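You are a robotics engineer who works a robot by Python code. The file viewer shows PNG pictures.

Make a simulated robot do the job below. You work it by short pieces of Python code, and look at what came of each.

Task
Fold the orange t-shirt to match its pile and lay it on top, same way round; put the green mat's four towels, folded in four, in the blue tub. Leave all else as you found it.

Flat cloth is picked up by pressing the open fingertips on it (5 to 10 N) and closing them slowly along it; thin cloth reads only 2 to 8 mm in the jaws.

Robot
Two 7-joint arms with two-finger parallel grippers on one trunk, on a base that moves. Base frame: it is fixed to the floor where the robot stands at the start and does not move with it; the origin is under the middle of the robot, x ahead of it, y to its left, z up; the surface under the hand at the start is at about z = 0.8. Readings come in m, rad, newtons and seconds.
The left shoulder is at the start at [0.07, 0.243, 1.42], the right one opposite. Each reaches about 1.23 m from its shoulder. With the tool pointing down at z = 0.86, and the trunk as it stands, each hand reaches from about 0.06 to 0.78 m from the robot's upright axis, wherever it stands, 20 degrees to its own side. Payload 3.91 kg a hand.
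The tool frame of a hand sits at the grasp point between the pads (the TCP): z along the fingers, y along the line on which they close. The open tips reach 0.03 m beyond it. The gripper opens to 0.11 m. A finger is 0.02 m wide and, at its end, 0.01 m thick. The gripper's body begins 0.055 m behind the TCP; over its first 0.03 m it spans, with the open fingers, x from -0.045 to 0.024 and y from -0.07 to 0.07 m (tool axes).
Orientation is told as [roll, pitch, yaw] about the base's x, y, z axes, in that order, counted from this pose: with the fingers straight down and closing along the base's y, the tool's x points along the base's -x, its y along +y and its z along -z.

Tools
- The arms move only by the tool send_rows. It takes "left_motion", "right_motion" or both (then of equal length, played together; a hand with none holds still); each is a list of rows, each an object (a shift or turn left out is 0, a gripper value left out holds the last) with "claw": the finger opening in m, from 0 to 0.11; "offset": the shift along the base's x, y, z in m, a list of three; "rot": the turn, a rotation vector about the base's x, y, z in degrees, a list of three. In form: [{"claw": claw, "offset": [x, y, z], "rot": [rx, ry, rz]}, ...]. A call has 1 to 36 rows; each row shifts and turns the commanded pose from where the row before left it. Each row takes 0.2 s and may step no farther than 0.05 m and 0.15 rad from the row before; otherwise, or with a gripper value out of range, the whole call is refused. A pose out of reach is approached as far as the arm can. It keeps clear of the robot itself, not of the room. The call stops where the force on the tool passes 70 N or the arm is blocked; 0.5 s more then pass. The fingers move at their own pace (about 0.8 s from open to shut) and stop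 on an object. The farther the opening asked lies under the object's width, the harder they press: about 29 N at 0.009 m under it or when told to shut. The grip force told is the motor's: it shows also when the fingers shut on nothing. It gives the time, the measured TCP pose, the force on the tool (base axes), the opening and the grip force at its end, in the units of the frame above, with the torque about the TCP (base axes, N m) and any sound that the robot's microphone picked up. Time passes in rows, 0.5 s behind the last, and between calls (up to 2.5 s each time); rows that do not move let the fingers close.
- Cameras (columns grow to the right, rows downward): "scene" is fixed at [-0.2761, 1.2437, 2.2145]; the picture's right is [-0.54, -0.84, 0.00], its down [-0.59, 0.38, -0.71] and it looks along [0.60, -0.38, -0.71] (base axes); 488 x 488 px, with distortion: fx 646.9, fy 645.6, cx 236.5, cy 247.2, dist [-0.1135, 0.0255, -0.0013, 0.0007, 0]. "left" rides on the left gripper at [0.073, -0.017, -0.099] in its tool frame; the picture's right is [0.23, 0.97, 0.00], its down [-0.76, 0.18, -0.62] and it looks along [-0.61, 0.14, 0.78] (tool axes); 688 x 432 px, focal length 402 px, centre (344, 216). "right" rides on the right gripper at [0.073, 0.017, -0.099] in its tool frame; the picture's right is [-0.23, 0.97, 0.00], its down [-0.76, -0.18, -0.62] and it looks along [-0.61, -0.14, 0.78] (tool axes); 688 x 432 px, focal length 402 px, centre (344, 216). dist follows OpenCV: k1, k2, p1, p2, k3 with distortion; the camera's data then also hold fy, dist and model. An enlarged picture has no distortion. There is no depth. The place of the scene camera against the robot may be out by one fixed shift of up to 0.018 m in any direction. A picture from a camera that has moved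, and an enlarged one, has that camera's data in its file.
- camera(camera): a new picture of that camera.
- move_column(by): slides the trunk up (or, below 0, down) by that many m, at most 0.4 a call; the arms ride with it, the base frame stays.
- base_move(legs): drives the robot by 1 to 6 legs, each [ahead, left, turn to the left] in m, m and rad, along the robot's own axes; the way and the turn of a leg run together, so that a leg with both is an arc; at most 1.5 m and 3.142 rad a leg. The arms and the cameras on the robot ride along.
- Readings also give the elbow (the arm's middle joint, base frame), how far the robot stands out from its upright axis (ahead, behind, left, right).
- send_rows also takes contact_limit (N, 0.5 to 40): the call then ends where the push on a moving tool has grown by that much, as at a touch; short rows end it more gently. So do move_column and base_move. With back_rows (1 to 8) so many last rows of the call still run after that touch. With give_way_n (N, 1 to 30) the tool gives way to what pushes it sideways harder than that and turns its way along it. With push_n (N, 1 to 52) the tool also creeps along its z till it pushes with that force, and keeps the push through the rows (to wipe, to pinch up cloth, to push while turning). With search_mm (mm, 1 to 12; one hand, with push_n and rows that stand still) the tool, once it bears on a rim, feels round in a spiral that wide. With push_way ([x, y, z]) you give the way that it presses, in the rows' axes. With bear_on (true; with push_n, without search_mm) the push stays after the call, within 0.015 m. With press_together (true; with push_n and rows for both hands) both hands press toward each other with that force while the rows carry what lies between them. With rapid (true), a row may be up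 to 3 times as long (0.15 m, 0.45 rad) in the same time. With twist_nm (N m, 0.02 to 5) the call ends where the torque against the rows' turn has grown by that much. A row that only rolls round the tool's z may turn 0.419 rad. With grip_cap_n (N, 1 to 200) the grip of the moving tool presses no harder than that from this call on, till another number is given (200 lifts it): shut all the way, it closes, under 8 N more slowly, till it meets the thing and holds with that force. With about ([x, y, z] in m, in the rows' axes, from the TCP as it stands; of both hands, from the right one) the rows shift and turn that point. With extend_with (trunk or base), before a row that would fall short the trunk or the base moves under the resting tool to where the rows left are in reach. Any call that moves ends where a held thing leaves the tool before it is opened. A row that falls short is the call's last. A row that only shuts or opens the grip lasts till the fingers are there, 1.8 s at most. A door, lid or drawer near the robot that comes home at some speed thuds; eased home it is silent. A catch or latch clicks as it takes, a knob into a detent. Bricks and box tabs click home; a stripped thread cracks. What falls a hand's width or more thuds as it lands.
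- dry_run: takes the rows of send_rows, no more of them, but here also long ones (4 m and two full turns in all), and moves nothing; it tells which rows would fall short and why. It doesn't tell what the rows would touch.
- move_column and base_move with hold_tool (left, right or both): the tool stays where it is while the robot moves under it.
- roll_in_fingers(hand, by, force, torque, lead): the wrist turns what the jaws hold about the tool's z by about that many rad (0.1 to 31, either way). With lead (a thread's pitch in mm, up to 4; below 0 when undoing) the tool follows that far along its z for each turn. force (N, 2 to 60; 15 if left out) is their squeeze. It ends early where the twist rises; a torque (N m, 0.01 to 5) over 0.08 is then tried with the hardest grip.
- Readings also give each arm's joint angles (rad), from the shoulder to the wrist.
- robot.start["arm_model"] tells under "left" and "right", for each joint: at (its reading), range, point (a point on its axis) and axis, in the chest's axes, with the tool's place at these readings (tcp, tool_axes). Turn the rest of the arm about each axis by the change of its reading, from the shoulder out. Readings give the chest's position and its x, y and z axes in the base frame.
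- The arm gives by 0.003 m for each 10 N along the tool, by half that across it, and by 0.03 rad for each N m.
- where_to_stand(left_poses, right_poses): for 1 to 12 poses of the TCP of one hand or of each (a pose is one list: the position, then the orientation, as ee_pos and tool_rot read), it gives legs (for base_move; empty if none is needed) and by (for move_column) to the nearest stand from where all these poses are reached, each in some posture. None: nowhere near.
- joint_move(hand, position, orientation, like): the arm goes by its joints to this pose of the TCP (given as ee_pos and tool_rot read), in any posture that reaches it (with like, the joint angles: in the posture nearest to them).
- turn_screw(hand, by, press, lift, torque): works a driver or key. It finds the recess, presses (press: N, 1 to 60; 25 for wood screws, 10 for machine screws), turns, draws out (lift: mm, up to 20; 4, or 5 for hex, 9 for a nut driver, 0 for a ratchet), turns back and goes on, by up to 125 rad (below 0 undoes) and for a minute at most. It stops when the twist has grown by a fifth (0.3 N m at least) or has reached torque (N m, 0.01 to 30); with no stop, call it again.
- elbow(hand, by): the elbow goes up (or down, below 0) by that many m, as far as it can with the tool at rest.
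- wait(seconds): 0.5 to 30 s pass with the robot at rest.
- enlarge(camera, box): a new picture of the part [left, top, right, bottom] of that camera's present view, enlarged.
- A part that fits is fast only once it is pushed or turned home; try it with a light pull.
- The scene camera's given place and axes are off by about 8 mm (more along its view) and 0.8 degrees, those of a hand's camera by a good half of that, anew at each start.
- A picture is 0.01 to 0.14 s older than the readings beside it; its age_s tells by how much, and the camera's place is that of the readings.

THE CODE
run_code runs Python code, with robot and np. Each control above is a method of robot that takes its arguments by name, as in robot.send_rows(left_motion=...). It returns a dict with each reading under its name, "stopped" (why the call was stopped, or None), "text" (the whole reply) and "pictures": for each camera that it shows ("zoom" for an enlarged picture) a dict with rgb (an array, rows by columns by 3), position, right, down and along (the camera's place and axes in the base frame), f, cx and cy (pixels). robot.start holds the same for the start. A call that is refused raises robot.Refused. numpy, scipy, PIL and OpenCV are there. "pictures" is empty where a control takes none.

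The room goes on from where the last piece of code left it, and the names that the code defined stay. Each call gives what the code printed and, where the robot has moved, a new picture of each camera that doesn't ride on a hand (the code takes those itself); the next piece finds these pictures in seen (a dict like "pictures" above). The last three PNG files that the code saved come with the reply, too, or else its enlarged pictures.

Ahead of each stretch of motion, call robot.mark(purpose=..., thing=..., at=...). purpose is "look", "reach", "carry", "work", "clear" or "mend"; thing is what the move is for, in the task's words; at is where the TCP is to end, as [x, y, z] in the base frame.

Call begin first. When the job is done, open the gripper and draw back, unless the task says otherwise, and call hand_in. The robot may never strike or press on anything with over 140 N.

Request:
begin()

```text
The code runs in /workdir/runs/start0.
time: 0.0
left_ee_pos: [0.602, 0.5363, 1.0442]
left_tool_rot: [0.005, 0.005, -0.004]
left_contact_force: [0.0, 0.0, 0.0]
left_moment: [0.0, 0.0, 0.0]
left_opening: 0.11
left_grasp_force: 0.1
left_joint angles: [0.134, 1.143, -0.211, 2.004, 1.15, -1.693, 0.478]
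left_elbow: [0.137, 0.732, 1.196]
right_ee_pos: [0.8074, -0.1047, 0.9767]
right_tool_rot: [-0.002, 0.002, 0.0]
right_contact_force: [0.0, 0.0, 0.0]
right_moment: [0.0, 0.0, 0.0]
right_opening: 0.11
right_grasp_force: 0.0
right_joint angles: [0.564, 0.168, -0.447, 1.592, 0.41, -2.018, 0.497]
right_elbow: [0.384, -0.317, 0.985]
trunk travel left (down, up): [-0.865, 0.075]
robot x, y, heading: [0.0002, 0.003, -0.001]
stands out: [0.87, 0.27, 0.83, 0.4]
chest position: [0.0109, 0.0051, 1.4193]
chest axes: [[1.0, 0.0, -0.0077], [0.0, 1.0, -0.0036], [0.0077, 0.0036, 1.0]]
at 0 s; pictures: scene
```

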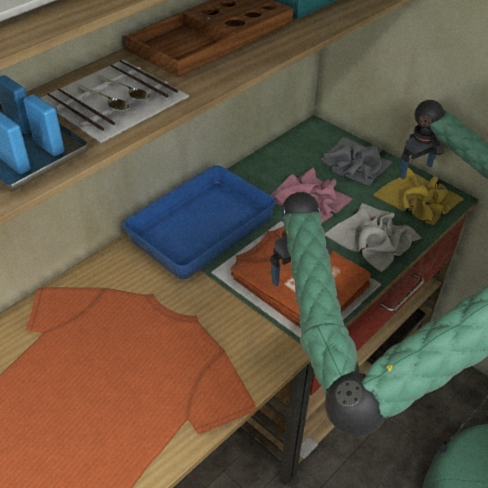

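```python
import numpy as np, cv2, json
from PIL import Image
print(robot.start.keys())
for k,v in robot.start.items():
    if k not in('pictures','text'): print(k, v)
def save(p,name,s=1):
    im=Image.fromarray(p['rgb'])
    if s!=1: im=im.resize((int(im.width*s),int(im.height*s)),Image.LANCZOS)
    im.save(name)
P={}
for c in ['scene','left','right']:
    r=robot.camera(camera=c)
    p=r['pictures'][c]; P[c]=p
    print(c,{k:v for k,v in p.items() if k!='rgb'})
save(P['scene'],'scene.png',2.5);save(P['left'],'left.png',1.5);save(P['right'],'right.png',1.5)
```

```text
dict_keys(['stopped', 'text', 'time', 'left_ee_pos', 'left_tool_rot', 'left_contact_force', 'left_moment', 'left_opening', 'left_grasp_force', 'left_joint angles', 'left_elbow', 'right_ee_pos', 'right_tool_rot', 'right_contact_force', 'right_moment', 'right_opening', 'right_grasp_force', 'right_joint angles', 'right_elbow', 'trunk travel left (down, up)', 'robot x, y, heading', 'stands out', 'chest position', 'chest axes', 'pictures', 'arm_model'])
stopped None
time 0.0
left_ee_pos [0.602, 0.5363, 1.0442]
left_tool_rot [0.005, 0.005, -0.004]
left_contact_force [0.0, 0.0, 0.0]
left_moment [0.0, 0.0, 0.0]
left_opening 0.11
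left_grasp_force 0.1
left_joint angles [0.134, 1.143, -0.211, 2.004, 1.15, -1.693, 0.478]
left_elbow [0.137, 0.732, 1.196]
right_ee_pos [0.8074, -0.1047, 0.9767]
right_tool_rot [-0.002, 0.002, 0.0]
right_contact_force [0.0, 0.0, 0.0]
right_moment [0.0, 0.0, 0.0]
right_opening 0.11
right_grasp_force 0.0
right_joint angles [0.564, 0.168, -0.447, 1.592, 0.41, -2.018, 0.497]
right_elbow [0.384, -0.317, 0.985]
trunk travel left (down, up) [-0.865, 0.075]
robot x, y, heading [0.0002, 0.003, -0.001]
stands out [0.87, 0.27, 0.83, 0.4]
chest position [0.0109, 0.0051, 1.4193]
chest axes [[1.0, 0.0, -0.0077], [0.0, 1.0, -0.0036], [0.0077, 0.0036, 1.0]]
arm_model {'left': {'at': [0.13456, 1.14371, -0.21066, 2.00416, 1.15035, -1.69279, 0.47874], 'range': [[-1.15192, 2.96706], [-0.40143, 2.56563], [-2.56563, 2.56563], [0.03491, 2.51327], [-2.86234, 2.86234], [-2.00713, 2.00713], [-3.00197, 3.00197]], 'point': [[0.0591, 0.1507, 0.0018], [0.0591, 0.2374, 0.0021], [0.0686, 0.3853, -0.0639], [0.1278, 0.7272, -0.2197], [0.2856, 0.6829, -0.2142], [0.5837, 0.5263, -0.1716], [0.5843, 0.527, -0.2266]], 'axis': [[0.0, -1.0, -0.0036], [0.9899, -0.0005, 0.1418], [-0.0587, -0.9117, 0.4067], [-0.0807, -0.4017, -0.9122], [-0.8783, 0.4613, -0.1255], [-0.4631, -0.8862, -0.0162], [-0.011, -0.0126, 0.9999]], 'slides': [False, False, False, False, False, False, False], 'tcp': [0.5858, 0.5287, -0.3615], 'tool_axes': [[-0.9999, 0.0028, -0.0109], [0.0027, 0.9999, 0.0126], [0.011, 0.0126, -0.9999]]}, 'right': {'at': [0.56339, 0.16842, -0.44698, 1.59261, 0.40928, -2.01812, 0.49759], 'range': [[-1.15192, 2.96706], [-0.40143, 2.56563], [-2.56563, 2.56563], [0.03491, 2.51327], [-2.86234, 2.86234], [-2.00713, 2.00713], [-3.00197, 3.00197]], 'point': [[0.0591, -0.161, 0.0006], [0.0591, -0.2476, 0.0003], [0.1456, -0.2743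, -0.1344], [0.3769, -0.3209, -0.4327], [0.5229, -0.2582, -0.3919], [0.7897, -0.1129, -0.2406], [0.7905, -0.1126, -0.2956]], 'axis': [[0.0, -1.0, -0.0036], [-0.8414, 0.0019, -0.5404], [0.5328, -0.1645, -0.8301], [0.282, -0.8903, 0.3575], [0.7861, 0.4281, 0.4459], [0.4777, -0.8785, 0.0014], [0.0137, 0.0059, -0.9999]], 'slides': [False, False, False, False, False, False, False], 'tcp': [0.7923, -0.1118, -0.4306], 'tool_axes': [[-0.9999, -0.0004, -0.0137], [-0.0004, 1.0, 0.0059], [0.0137, 0.0059, -0.9999]]}}
scene {'position': array([-0.2761,  1.2437,  2.2145]), 'right': array([-0.5407, -0.8412,  0.    ]), 'down': array([-0.5932,  0.3813, -0.709 ]), 'along': array([ 0.5964, -0.3834, -0.7052]), 'f': 646.9, 'cx': 236.5, 'cy': 247.2, 'fy': 645.6, 'dist': array([-0.1135,  0.0255, -0.0013,  0.0007,  0.    ]), 'model': 'radial', 'age_s': 0.021}
left {'position': array([0.5292, 0.5192, 1.1429]), 'right': array([-0.2245,  0.9745,  0.006 ]), 'down': array([0.7652, 0.1724, 0.6202]), 'along': array([ 0.6034,  0.1438, -0.7844]), 'f': 402.5, 'cx': 344.0, 'cy': 216.0, 'age_s': 0.03}
right {'position': array([ 0.734 , -0.0876,  1.0755]), 'right': array([ 0.2266,  0.9739, -0.0021]), 'down': array([ 0.7631, -0.1762,  0.6218]), 'along': array([ 0.6053, -0.1425, -0.7832]), 'f': 402.5, 'cx': 344.0, 'cy': 216.0, 'age_s': 0.03}
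at 0 s; pictures: scene.png, left.png, right.png
```

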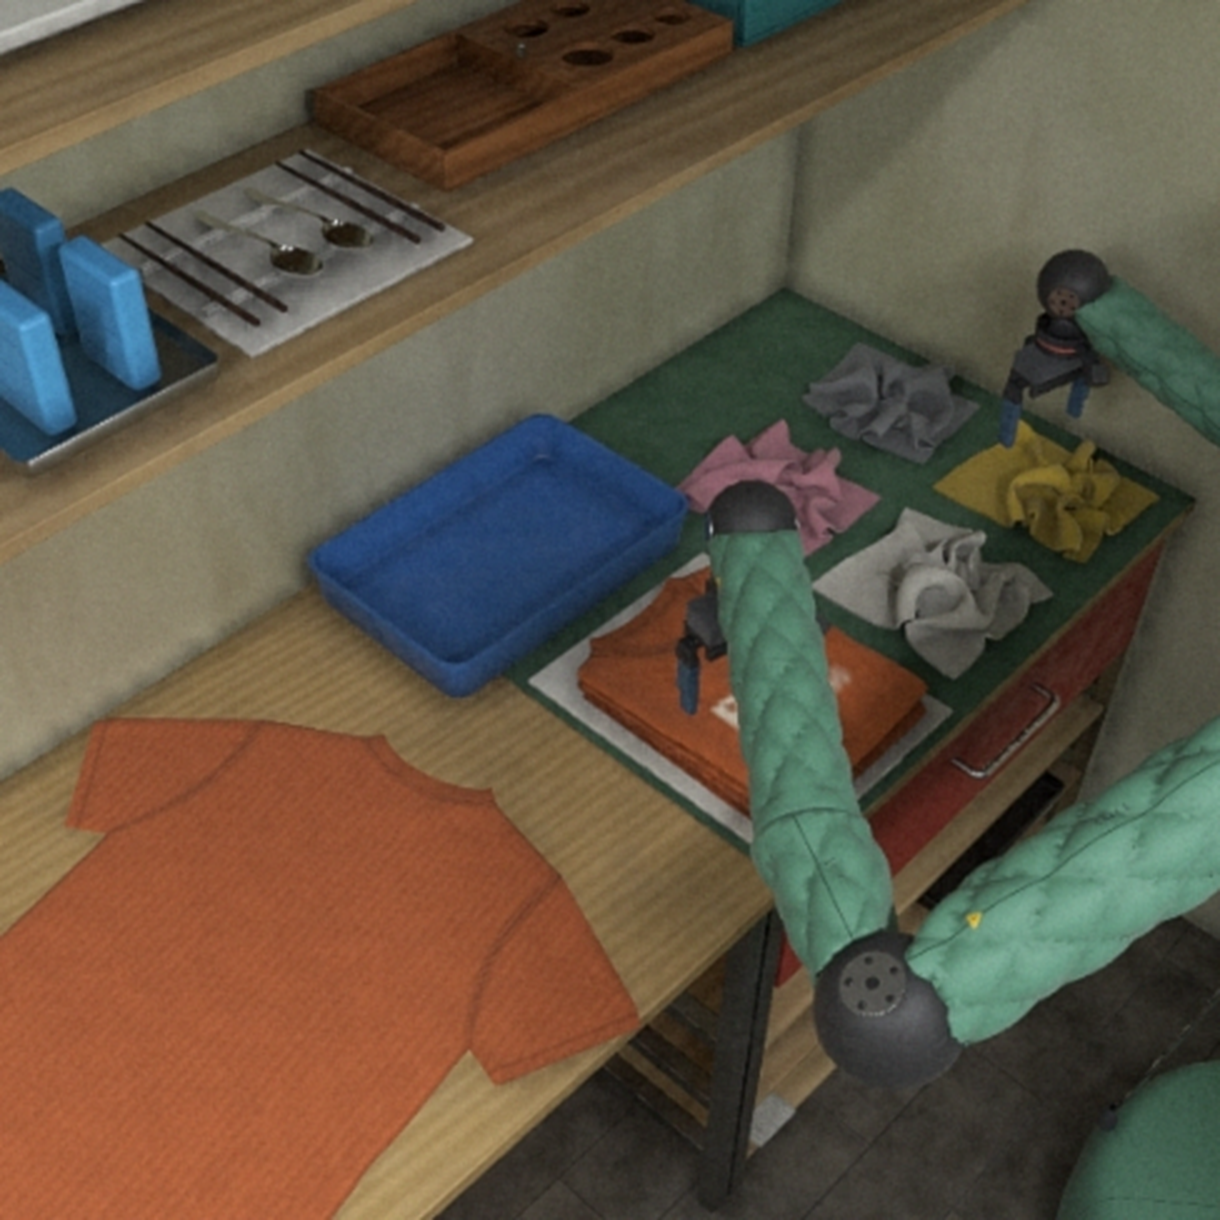

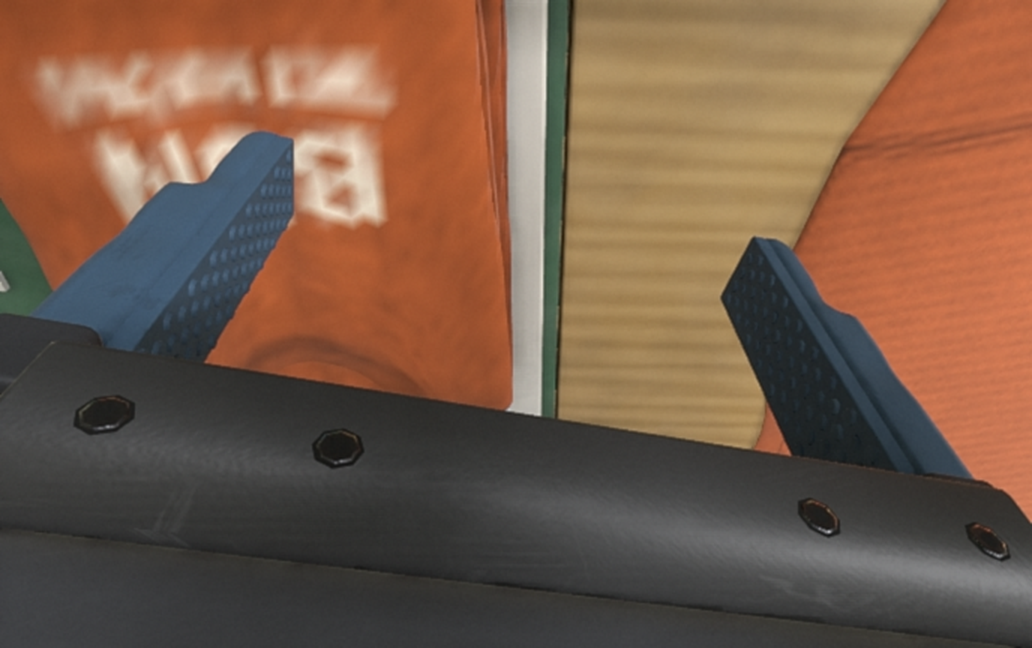

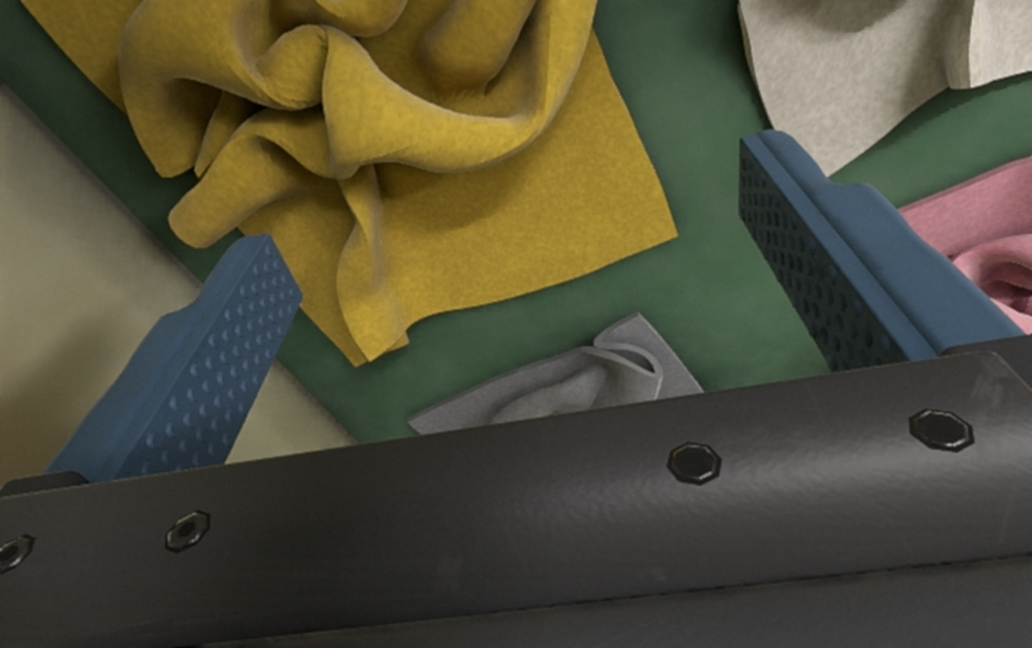

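```python
def proj(p,X):
    X=np.asarray(X,float); d=X-np.array(p['position'])
    x=d@np.array(p['right']);y=d@np.array(p['down']);z=d@np.array(p['along'])
    z=np.where(z<1e-3,1e-3,z)
    x=x/z;y=y/z
    if 'dist' in p and p['dist'] is not None:
        k1,k2,p1,p2,k3=p['dist'];r2=x*x+y*y
        r2c=np.minimum(r2,1.0)
        f=1+k1*r2c+k2*r2c**2+k3*r2c**3
        x,y=x*f+2*p1*x*y+p2*(r2+2*x*x),y*f+p1*(r2+2*y*y)+2*p2*x*y
    return np.stack([p['f']*x+p['cx'],p.get('fy',p['f'])*y+p['cy']],-1)
def ray(p,u,v):
    x=(u-p['cx'])/p['f'];y=(v-p['cy'])/p.get('fy',p['f'])
    if 'dist' in p and p['dist'] is not None:
        K=np.eye(3)
        q=cv2.undistortPoints(np.array([[[x,y]]],float),K,np.array(p['dist'],float))
        x,y=q[0,0]
    d=np.array(p['along'])+x*np.array(p['right'])+y*np.array(p['down'])
    return d/np.linalg.norm(d)
def bp(p,u,v,z=0.8):
    d=ray(p,u,v);o=np.array(p['position'])
    return o+d*(z-o[2])/d[2]
def top(p,x0,x1,y0,y1,z=0.8,res=0.001,grid=0.1,name=None):
    # picture: up = +x, left = +y
    xs=np.arange(x1,x0,-res);ys=np.arange(y1,y0,-res)
    X,Y=np.meshgrid(xs,ys,indexing='ij')
    uv=proj(p,np.stack([X,Y,np.full_like(X,z)],-1)).astype(np.float32)
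    im=cv2.remap(p['rgb'],uv[...,0],uv[...,1],cv2.INTER_CUBIC)
    im=np.ascontiguousarray(im)
    if grid:
        ov=im.copy()
        for gx in np.arange(np.ceil(x0/grid)*grid,x1,grid):
            r=int(round((x1-gx)/res));cv2.line(ov,(0,r),(im.shape[1],r),(255,255,255),1)
        for gy in np.arange(np.ceil(y0/grid)*grid,y1,grid):
            c=int(round((y1-gy)/res));cv2.line(ov,(c,0),(c,im.shape[0]),(255,255,255),1)
        im=cv2.addWeighted(ov,0.3,im,0.7,0)
        for gx in np.arange(np.ceil(x0/grid)*grid,x1,grid):
            r=int(round((x1-gx)/res));cv2.putText(im,'%.2f'%gx,(2,r-2),0,0.45,(255,255,0),1)
        for gy in np.arange(np.ceil(y0/grid)*grid,y1,grid):
            c=int(round((y1-gy)/res));cv2.putText(im,'%.2f'%gy,(c+2,12),0,0.45,(0,255,255),1)
    if name: Image.fromarray(im).save(name)
    return im
top(P['scene'],0.2,1.5,-0.5,1.6,res=0.0015,name='top.png')
for nm,uv in dict(fr=(1193,500),br=(785,290),fl=(430,1220),f2=(770,900),bl=(0,785),b2=(320,590)).items():
    print(nm,bp(P['scene'],uv[0]/2.5,uv[1]/2.5))
```

```text
fr [ 0.66887127 -0.33725565  0.8       ]
br [ 1.37091264 -0.17648748  0.8       ]
fl [0.34201205 1.0216968  0.8       ]
f2 [0.46055543 0.54503492 0.8       ]
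bl [1.05686102 1.18897856 0.8       ]
b2 [1.14825938 0.73653096 0.8       ]
at 0 s; pictures: top.png
```

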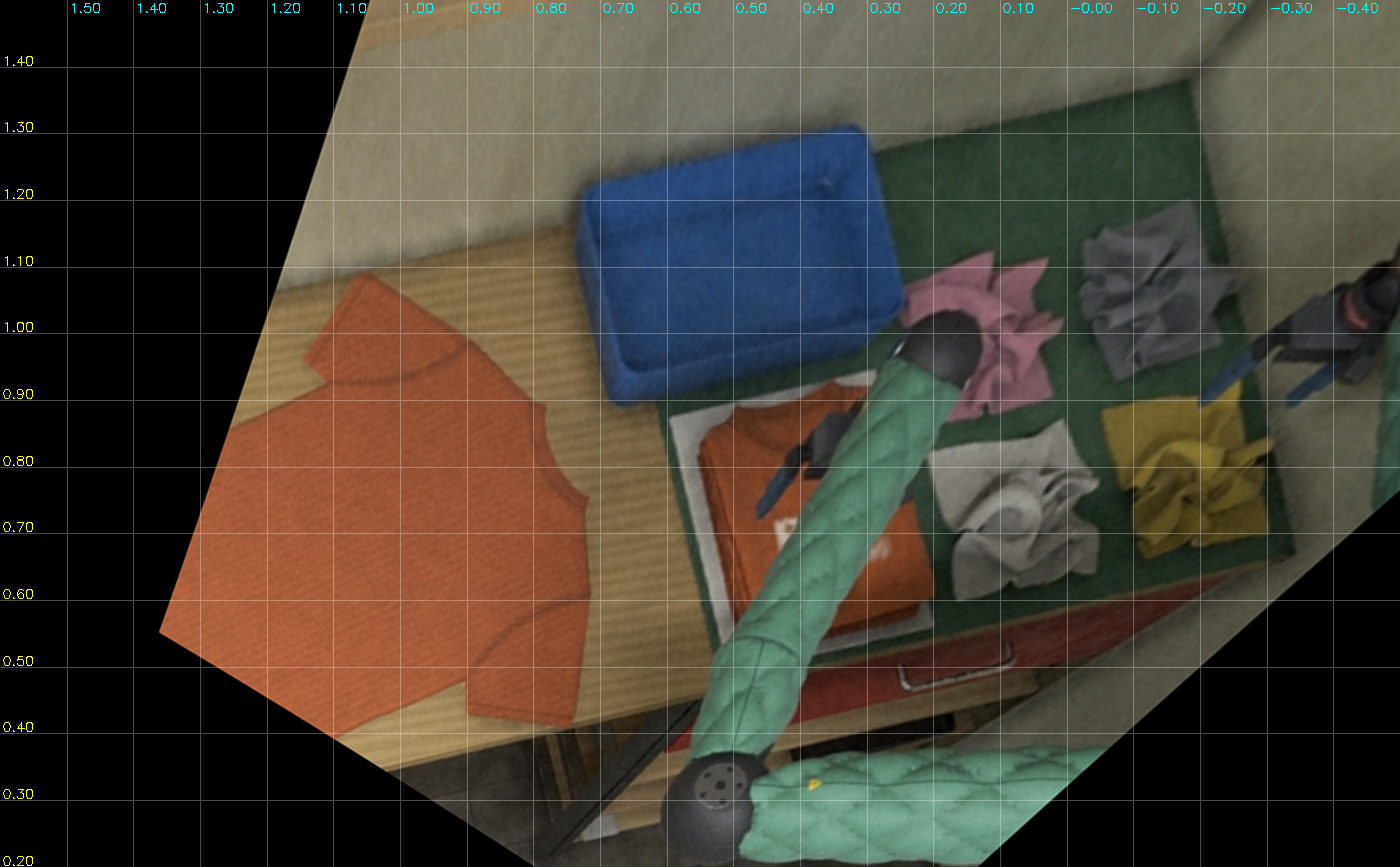

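```python
A=np.radians(13.3)
eu=np.array([np.cos(A),np.sin(A),0]);ev=np.array([-np.sin(A),np.cos(A),0]);ez=np.array([0,0,1.])
RT=np.stack([eu,ev,ez],1)
def T(X): return np.asarray(X,float)@RT      # base->table
def B(U): return np.asarray(U,float)@RT.T    # table->base
S=P['scene']
def onu(p,u,v,uu):
    d=T(ray(p,u,v));o=T(p['position']);return o+d*(uu-o[0])/d[0]
for nm,uv in dict(fr=(1193,500),br=(785,290),fl=(430,1220),f2=(770,900),bl=(0,785),b2=(320,590)).items():
    print(nm,T(bp(S,uv[0]/2.5,uv[1]/2.5)).round(3))
for uv in [(310,122),(200,175),(100,222)]:
    print('shelf back',onu(S,uv[0]/2.5,uv[1]/2.5,1.295).round(3))
zs=onu(S,200/2.5,175/2.5,1.295)[2]
for uv in [(0,530),(500,255),(980,0)]:
    print('shelf front',T(bp(S,uv[0]/2.5,uv[1]/2.5,zs)).round(3))
def topT(p,u0,u1,v0,v1,z=0.8,res=0.001,grid=0.1,name=None):
    us=np.arange(u1,u0,-res);vs=np.arange(v1,v0,-res)
    U,V=np.meshgrid(us,vs,indexing='ij')
    X=B(np.stack([U,V,np.full_like(U,z)],-1))
    uv=proj(p,X).astype(np.float32)
    im=np.ascontiguousarray(cv2.remap(p['rgb'],uv[...,0],uv[...,1],cv2.INTER_CUBIC))
    if grid:
        ov=im.copy()
        gu=np.arange(np.ceil(u0/grid)*grid,u1,grid);gv=np.arange(np.ceil(v0/grid)*grid,v1,grid)
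        for g in gu:
            r=int(round((u1-g)/res));cv2.line(ov,(0,r),(im.shape[1],r),(255,255,255),1)
        for g in gv:
            c=int(round((v1-g)/res));cv2.line(ov,(c,0),(c,im.shape[0]),(255,255,255),1)
        im=cv2.addWeighted(ov,0.25,im,0.75,0)
        for g in gu:
            r=int(round((u1-g)/res));cv2.putText(im,'%.2f'%g,(2,r-2),0,0.45,(255,255,0),1)
        for g in gv:
            c=int(round((v1-g)/res));cv2.putText(im,'%.2f'%g,(c+2,12),0,0.45,(0,255,255),1)
    if name: Image.fromarray(im).save(name)
    return im
z=robot.enlarge(camera='scene',box=[200,200,400,360])['pictures']['zoom'];print(z['rgb'].shape,{k:v for k,v in z.items() if k!='rgb'});save(z,'z1.png',1.5)
Zp=z
z=robot.enlarge(camera='scene',box=[260,110,480,290])['pictures']['zoom'];save(z,'z2.png',1.5)
Zt=z
topT(S,0.45,1.4,-0.6,1.3,res=0.0013,name='top.png');
```

```text
fr [ 0.573 -0.482  0.8  ]
br [ 1.294 -0.487  0.8  ]
fl [0.568 0.916 0.8  ]
f2 [0.574 0.424 0.8  ]
bl [1.302 0.914 0.8  ]
b2 [1.287 0.453 0.8  ]
shelf back [1.295 0.37  1.412]
shelf back [1.295 0.511 1.409]
shelf back [1.295 0.629 1.408]
shelf front [0.969 0.935 1.409]
shelf front [0.969 0.408 1.409]
shelf front [ 0.972 -0.382  1.409]
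(488, 488, 3) {'position': array([-0.2761,  1.2437,  2.2145]), 'right': array([-0.5407, -0.8412,  0.    ]), 'down': array([-0.5932,  0.3813, -0.709 ]), 'along': array([ 0.5964, -0.3834, -0.7052]), 'f': 1563.4, 'cx': 88.6, 'cy': 163.2, 'age_s': 0.021}
at 0 s; pictures: z1.png, z2.png, top.png
```

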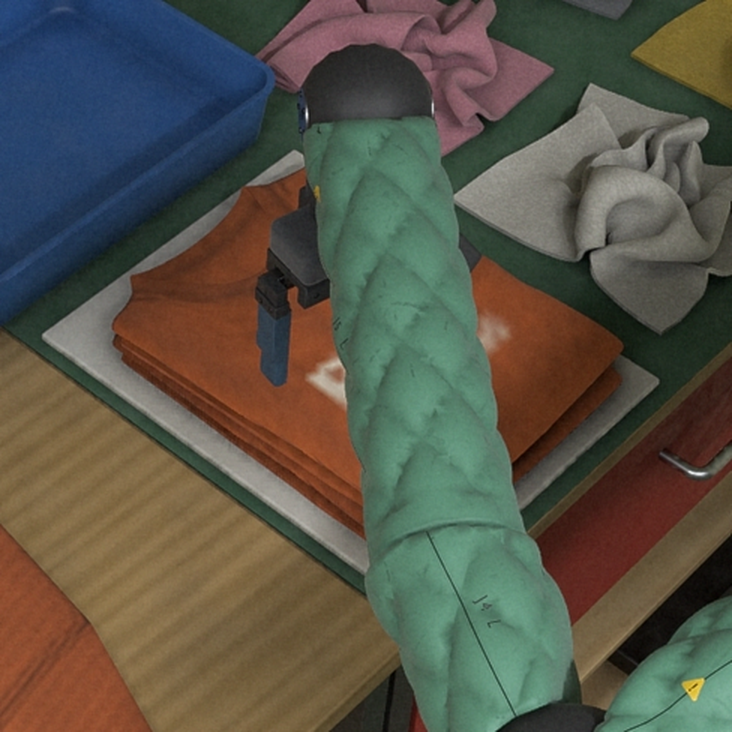

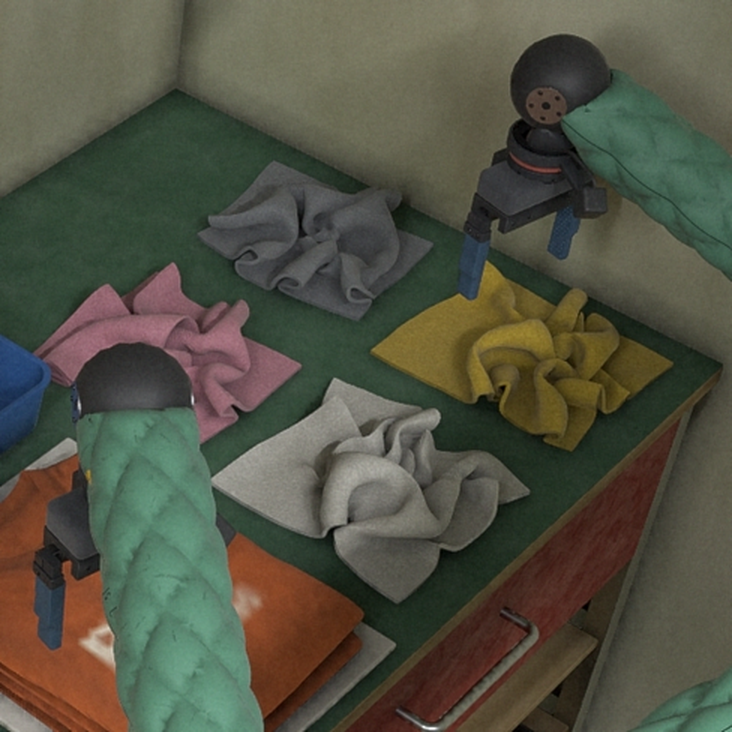

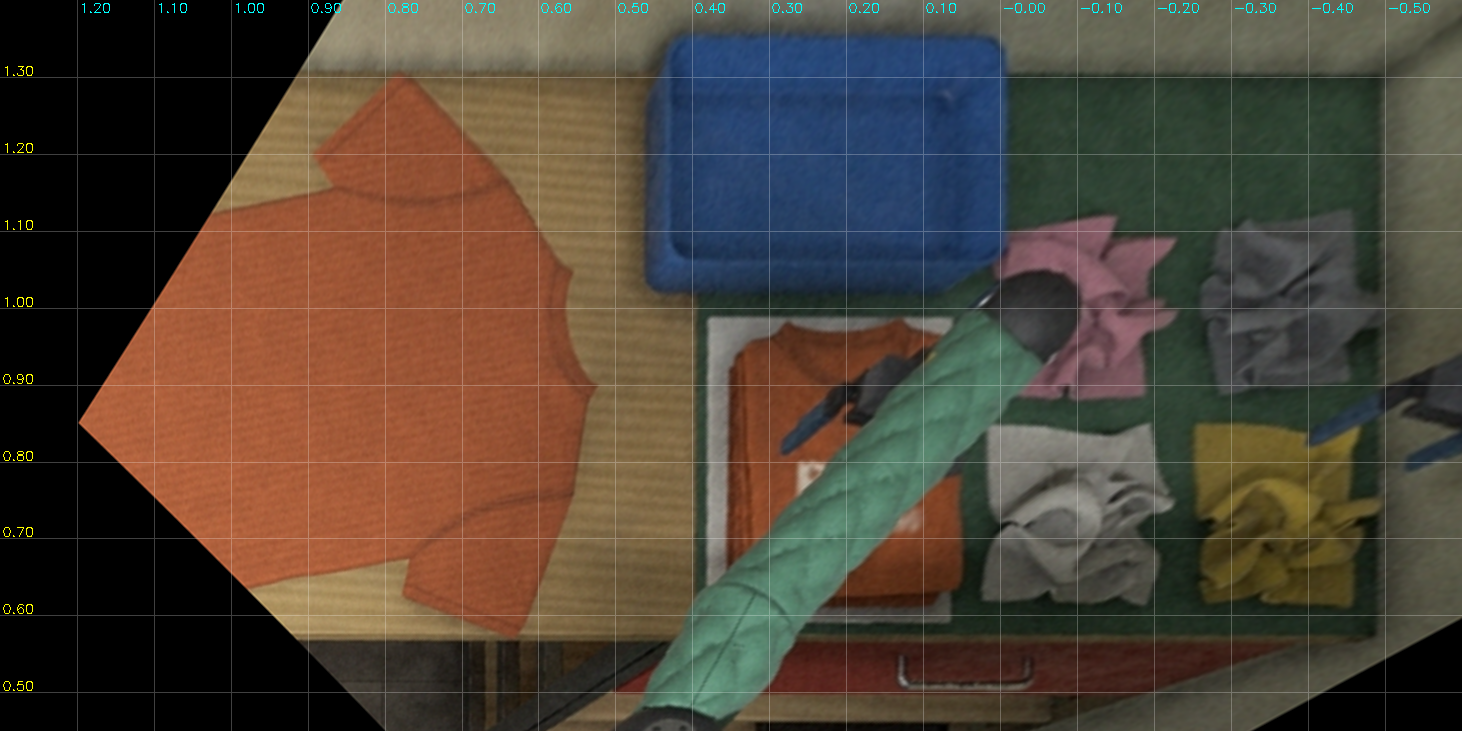

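```python
import time
t=time.time()
z=robot.enlarge(camera='scene',box=[215,225,315,335])['pictures']['zoom'];save(z,'z1.png',2);Zp1=z
z=robot.enlarge(camera='scene',box=[305,240,390,335])['pictures']['zoom'];save(z,'z2.png',2);Zp2=z
print(time.time()-t)
topT(P['left'],0.5,1.1,0.0,0.75,z=0.84,res=0.0007,name='top.png',grid=0.05);
```

```text
2.40336537361145
at 0 s; pictures: z1.png, z2.png, top.png
```

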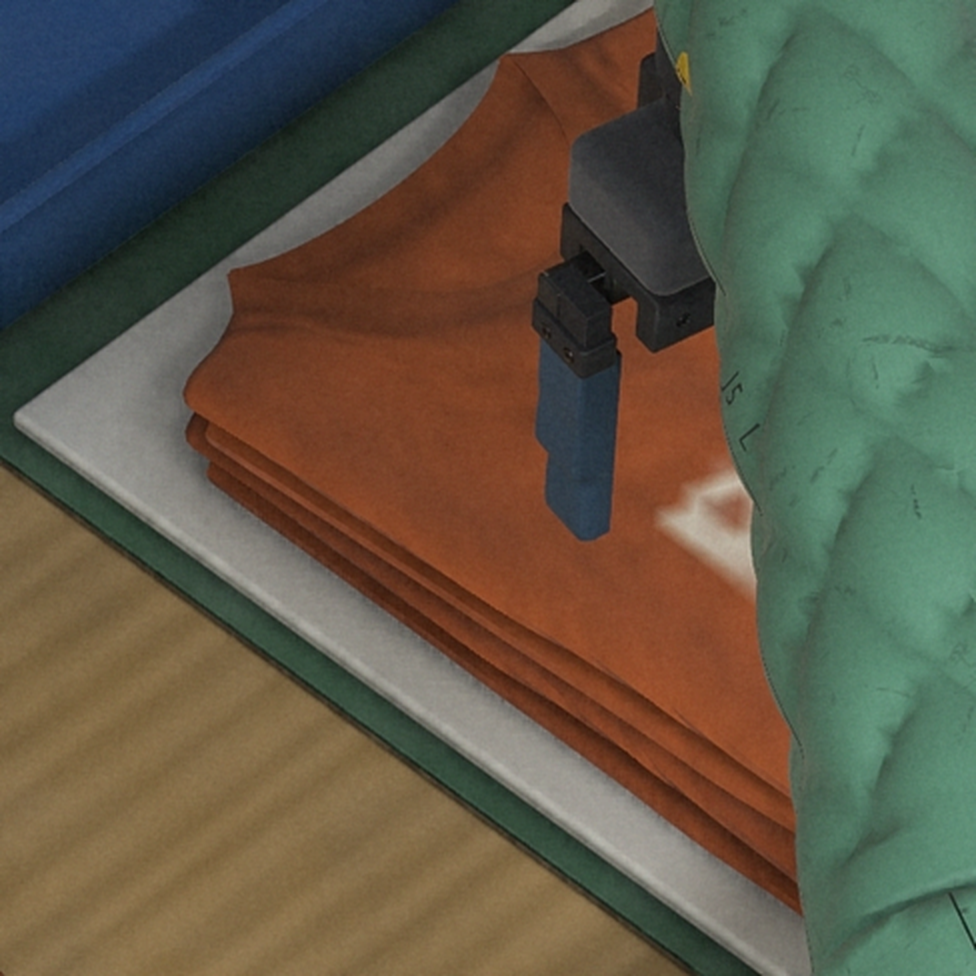

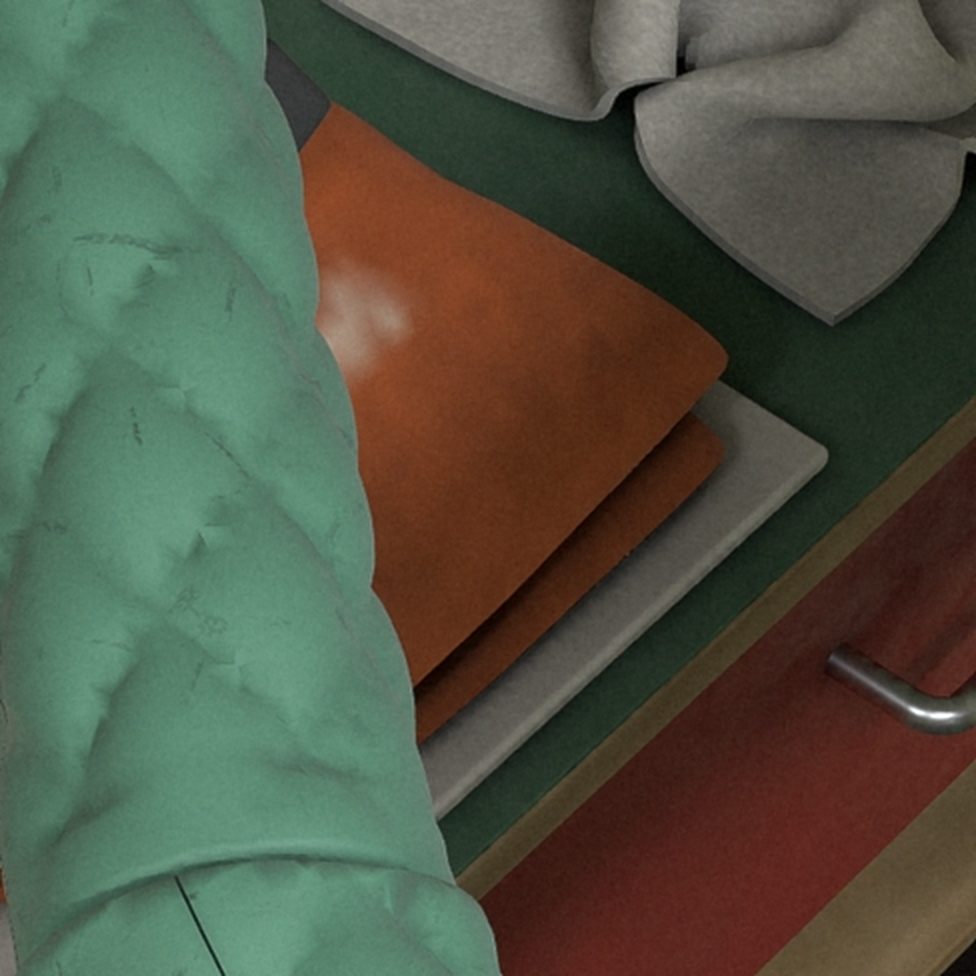

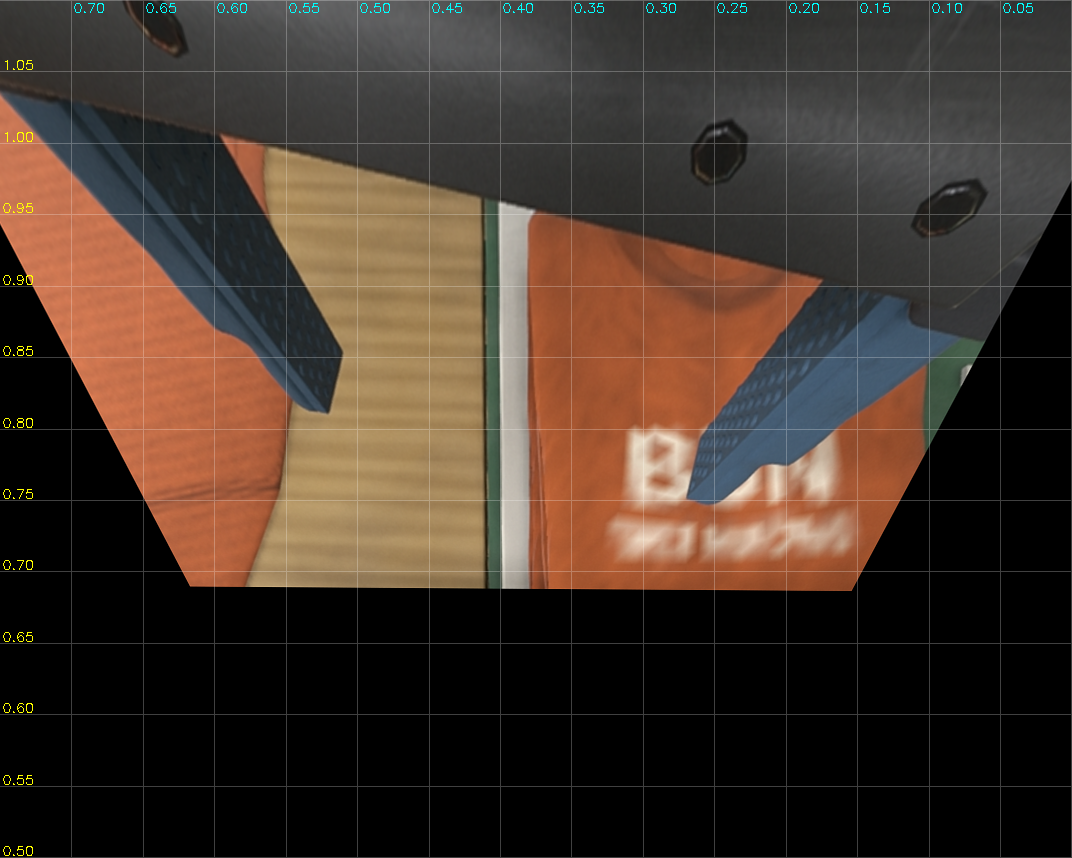

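```python
from scipy.spatial.transform import Rotation as Rot, Slerp
from scipy.optimize import least_squares
R0=np.diag([-1.,1,-1])
def Rof(rpy): return Rot.from_euler('xyz',rpy).as_matrix()@R0
def rpyof(R): return Rot.from_matrix(R@R0.T).as_euler('xyz')
ST=dict(robot.start)
def upd(r):
    for k,v in r.items():
        if k not in('pictures',): ST[k]=v
    return r
def pos(h): return T(ST[h+'_ee_pos'])
def rot(h): return RT.T@Rof(ST[h+'_tool_rot'])
def Rt(yaw=0,lean=0,ldir=0):
    # tool orientation in table frame; yaw deg; then the hand (wrist) leans by lean deg toward the direction ldir (deg, table frame)
    ax=np.array([-np.sin(np.radians(ldir)),np.cos(np.radians(ldir)),0])
    return Rot.from_rotvec(ax*np.radians(lean)).as_matrix()@Rot.from_euler('z',yaw,degrees=True).as_matrix()@R0
def show(r=None):
    if r is not None: upd(r); print('stopped:',r.get('stopped'),' t',r.get('time'))
    for h in('left','right'):
        R=rot(h)
        print(h,'pos',pos(h).round(4),'rpyT',np.degrees(rpyof(R)).round(1),'F',T(ST[h+'_contact_force']).round(1),'open',ST[h+'_opening'],'grip',ST[h+'_grasp_force'],'elbow',T(ST[h+'_elbow']).round(2),'q',np.round(ST[h+'_joint angles'],2))
    x,y,hd=ST['robot x, y, heading'];print('base',T([x,y,0])[:2].round(3),round(np.degrees(hd-A),1),'chest z',ST['chest position'][2],'out',ST['stands out'])
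AM=robot.start['arm_model']
def fk(h,q):
    m=AM[h];R=np.eye(3);t=np.zeros(3);pts=[]
    for i in range(7):
        a=np.array(m['axis'][i]);a=a/np.linalg.norm(a);p=np.array(m['point'][i])
        pts.append(R@p+t)
        Ri=Rot.from_rotvec(a*(q[i]-m['at'][i])).as_matrix()
        t=t+R@(p-Ri@p);R=R@Ri
    return R@np.array(m['tcp'])+t,R@np.array(m['tool_axes']).T,np.array(pts)
for h in('left','right'):
    p,R,pts=fk(h,AM[h]['at']);print(h,np.linalg.norm(np.diff(pts,axis=0),axis=1).round(3),np.linalg.norm(p-pts[5]))
    p,R,pts=fk(h,np.zeros(7));print(p.round(3),R.round(2),pts.round(3))
show()
def poseB(p,R): return list(map(float,B(p)))+list(map(float,rpyof(RT@R)))
r=robot.where_to_stand(left_poses=[poseB([1.04,1.25,0.83],Rt(10)),poseB([0.61,1.17,0.83],Rt(10))],right_poses=[poseB([1.25,0.79,0.83],Rt(10)),poseB([0.62,0.67,0.83],Rt(10))])
print(r['text'])
```

```text
left [0.087 0.162 0.38  0.164 0.339 0.055] 0.1899267753635595
[ 0.069  0.242 -1.228] [[-1.   -0.    0.01]
 [-0.    1.    0.  ]
 [-0.01  0.   -1.  ]] [[ 0.059  0.151  0.002]
 [ 0.059  0.237  0.002]
 [ 0.06   0.238 -0.16 ]
 [ 0.1    0.239 -0.538]
 [ 0.064  0.24  -0.698]
 [ 0.067  0.241 -1.038]
 [ 0.068  0.241 -1.093]]
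right [0.087 0.162 0.38  0.164 0.339 0.055] 0.1900209725267187
[ 0.068 -0.243 -1.23 ] [[-1.    0.    0.01]
 [ 0.    1.    0.  ]
 [-0.01  0.   -1.  ]] [[ 5.900e-02 -1.610e-01  1.000e-03]
 [ 5.900e-02 -2.480e-01  0.000e+00]
 [ 6.000e-02 -2.470e-01 -1.620e-01]
 [ 1.000e-01 -2.460e-01 -5.400e-01]
 [ 6.400e-02 -2.450e-01 -7.000e-01]
 [ 6.700e-02 -2.440e-01 -1.040e+00]
 [ 6.700e-02 -2.440e-01 -1.095e+00]]
left pos [0.7092 0.3834 1.0442] rpyT [  0.3   0.3 -13.5] F [0. 0. 0.] open 0.11 grip 0.1 elbow [0.3  0.68 1.2 ] q [ 0.13  1.14 -0.21  2.    1.15 -1.69  0.48]
right pos [ 0.7617 -0.2876  0.9767] rpyT [ -0.1   0.1 -13.3] F [0. 0. 0.] open 0.11 grip 0.0 elbow [ 0.3  -0.4   0.98] q [ 0.56  0.17 -0.45  1.59  0.41 -2.02  0.5 ]
base [0.001 0.003] -13.4 chest z 1.4193 out [0.87, 0.27, 0.83, 0.4]
legs: [[0.375, 0.9, 0.0]]
by: 0.0
at 0 s; pictures: scene
```

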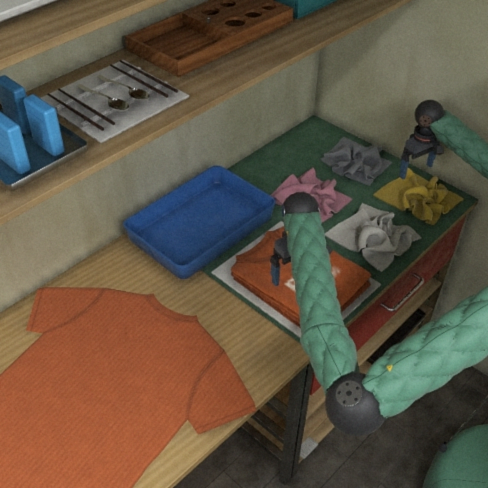

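```python
def chest(bu,bv,hd,cz):
    Rc=Rot.from_euler('z',hd,degrees=True).as_matrix()@np.array(robot.start['chest axes']).T
    return np.array([bu,bv,cz])+Rot.from_euler('z',hd,degrees=True).apply([0.0107,0.002,0]),Rc
def ik(h,p,R,ch,q0=None,w=0.003):
    c,Rc=ch;pl=Rc.T@(np.array(p)-c);Rl=Rc.T@R
    rg=np.array(AM[h]['range']);lo,hi=rg[:,0]+0.03,rg[:,1]-0.03
    if q0 is None:q0=np.array(AM['left']['at'])
    q0=np.clip(q0,lo+1e-3,hi-1e-3)
    def f(q):
        a,b,_=fk(h,q);return np.r_[a-pl,0.2*Rot.from_matrix(b@Rl.T).as_rotvec(),w*(q-q0)]
    s=least_squares(f,q0,bounds=(lo,hi));a,b,pts=fk(h,s.x)
    return s.x,np.linalg.norm(s.fun[:6]),pts@Rc.T+c
for cz in(1.42,1.3,1.2):
  for u in(1.1,1.2,1.25,1.3):
    q,e,pts=ik('right',[u,0.79,0.83],Rt(10),chest(0.24,0.95,0,cz));print(cz,u,round(e,4),q.round(2),pts[3].round(2))
for dx in(0.05,0.1,0.15,0.2,0.25):
    r=robot.dry_run(right_motion=[dict(offset=[dx,-0.05,-0.14])]);print(dx,r['text'])
```

```text
1.42 1.1 0.0001 [ 0.68  0.33 -0.76  1.24  0.66 -1.6   0.36] [0.66 0.55 1.03]
1.42 1.2 0.0001 [ 0.86  0.19 -0.76  0.84  0.66 -1.49  0.21] [0.73 0.62 1.09]
1.42 1.25 0.0003 [ 0.99  0.08 -0.75  0.51  0.66 -1.37  0.09] [0.78 0.68 1.15]
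1.42 1.3 0.0219 [ 1.13 -0.03 -0.72  0.15  0.66 -1.17 -0.04] [0.81 0.75 1.21]
1.3 1.1 0.0001 [ 0.75  0.37 -0.74  1.4   0.73 -1.78  0.43] [0.68 0.53 0.94]
1.3 1.2 0.0001 [ 0.9   0.26 -0.75  1.05  0.71 -1.68  0.29] [0.74 0.59 0.99]
1.3 1.25 0.0001 [ 1.    0.18 -0.75  0.81  0.7  -1.6   0.2 ] [0.78 0.63 1.03]
1.3 1.3 0.0004 [ 1.14  0.05 -0.73  0.43  0.68 -1.46  0.06] [0.81 0.7  1.1 ]
1.2 1.1 0.0001 [ 0.83  0.39 -0.71  1.49  0.8  -1.91  0.48] [0.7  0.52 0.88]
1.2 1.2 0.0001 [ 0.97  0.29 -0.73  1.15  0.76 -1.81  0.33] [0.76 0.57 0.93]
1.2 1.25 0.0001 [ 1.05  0.22 -0.74  0.94  0.74 -1.75  0.24] [0.79 0.61 0.96]
1.2 1.3 0.0002 [ 1.16  0.12 -0.74  0.65  0.71 -1.64  0.13] [0.82 0.66 1.01]
0.05 every row is in reach
0.1 every row is in reach
0.15 every row is in reach
0.2 every row is in reach
0.25 right hand would fall short: row 1 (row 1: the arm is stretched; short by 0.023 m and 0.0 rad; the last pose is in reach with the trunk moved by -0.1 m; with extend_with the robot looks for a place from which the rows are in reach)
at 0 s; pictures: scene
```

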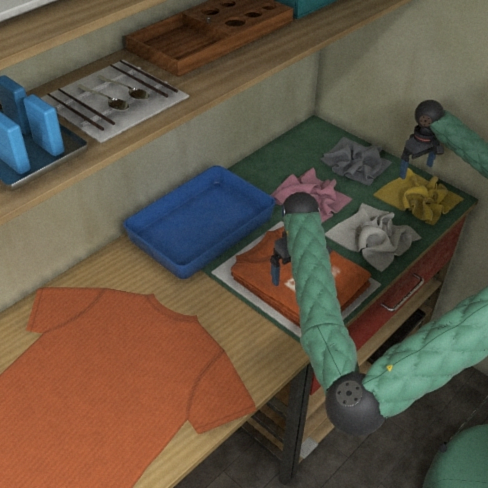

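```python
def base_to(u,v,hd,**kw):
    x,y,h=ST['robot x, y, heading']
    tgt=B([u,v,0])[:2];th=np.radians(hd)+A-h
    d=tgt-np.array([x,y]);c,s=np.cos(h),np.sin(h)
    dl=np.array([c*d[0]+s*d[1],-s*d[0]+c*d[1]])
    if abs(th)>1e-4:
        V=np.array([[np.sin(th),-(1-np.cos(th))],[1-np.cos(th),np.sin(th)]])/th
        dl=np.linalg.solve(V,dl)
    r=robot.base_move(legs=[[float(dl[0]),float(dl[1]),float(th)]],**kw);show(r);return r
def cam(c):
    r=robot.camera(camera=c);return r['pictures'][c]
def zoom(c,box):
    return robot.enlarge(camera=c,box=[int(b) for b in box])['pictures']['zoom']
def mark(purpose,thing,at): robot.mark(purpose=purpose,thing=thing,at=[float(x) for x in B(at)])
def up(p,name,s=1.5):
    Image.fromarray(p['rgb'][::-1,::-1]).resize((int(688*s),int(432*s)),Image.LANCZOS).save(name)
mark('reach','orange t-shirt',[0.75,1.16,1.04])
t=time.time()
r=base_to(0.145,0.63,0);print(time.time()-t);print(r['text'])
L1=cam('left');R1=cam('right');S1=cam('scene')
up(L1,'left.png');up(R1,'right.png')
a=topT(L1,0.55,1.35,0.3,1.7,res=0.0013);b=topT(R1,0.55,1.35,0.3,1.7,res=0.0013)
Image.fromarray(np.vstack([a,b])).save('top.png')
```

```text
stopped: None  t 4.9
left pos [0.7399 1.1723 1.045 ] rpyT [0.3 0.3 0.2] F [-0.3 -0.   0.2] open 0.11 grip 0.2 elbow [0.27 1.37 1.2 ] q [ 0.14  1.14 -0.21  2.    1.15 -1.7   0.48]
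right pos [0.9495 0.5328 0.9766] rpyT [-0.1  0.1  0.4] F [-0.1  0.   0. ] open 0.11 grip 0.1 elbow [0.53 0.32 0.98] q [ 0.56  0.17 -0.45  1.59  0.41 -2.02  0.5 ]
base [0.143 0.633] 0.3 chest z 1.4194 out [0.87, 0.27, 0.83, 0.4]
4.789544582366943
time: 4.9
left_ee_pos: [0.4504, 1.3111, 1.045]
left_tool_rot: [0.005, 0.005, 0.236]
left_contact_force: [-0.3, -0.1, 0.2]
left_moment: [0.01, -0.04, 0.0]
left_opening: 0.11
left_grasp_force: 0.2
left_joint angles: [0.138, 1.143, -0.213, 2.005, 1.15, -1.695, 0.48]
left_elbow: [-0.047, 1.392, 1.196]
right_ee_pos: [0.8015, 0.737, 0.9766]
right_tool_rot: [-0.002, 0.002, 0.239]
right_contact_force: [-0.1, 0.0, 0.0]
right_moment: [0.01, -0.02, 0.0]
right_opening: 0.11
right_grasp_force: 0.1
right_joint angles: [0.564, 0.169, -0.447, 1.593, 0.41, -2.019, 0.497]
right_elbow: [0.441, 0.431, 0.985]
trunk travel left (down, up): [-0.865, 0.075]
robot x, y, heading: [-0.006, 0.649, 0.238]
stands out: [0.87, 0.27, 0.83, 0.4]
chest position: [0.0017, 0.656, 1.4194]
chest axes: [[0.9715, 0.2368, -0.0077], [-0.2369, 0.9715, -0.0029], [0.0068, 0.0046, 1.0]]
at 5 s; pictures: scene, left.png, right.png, top.png
```

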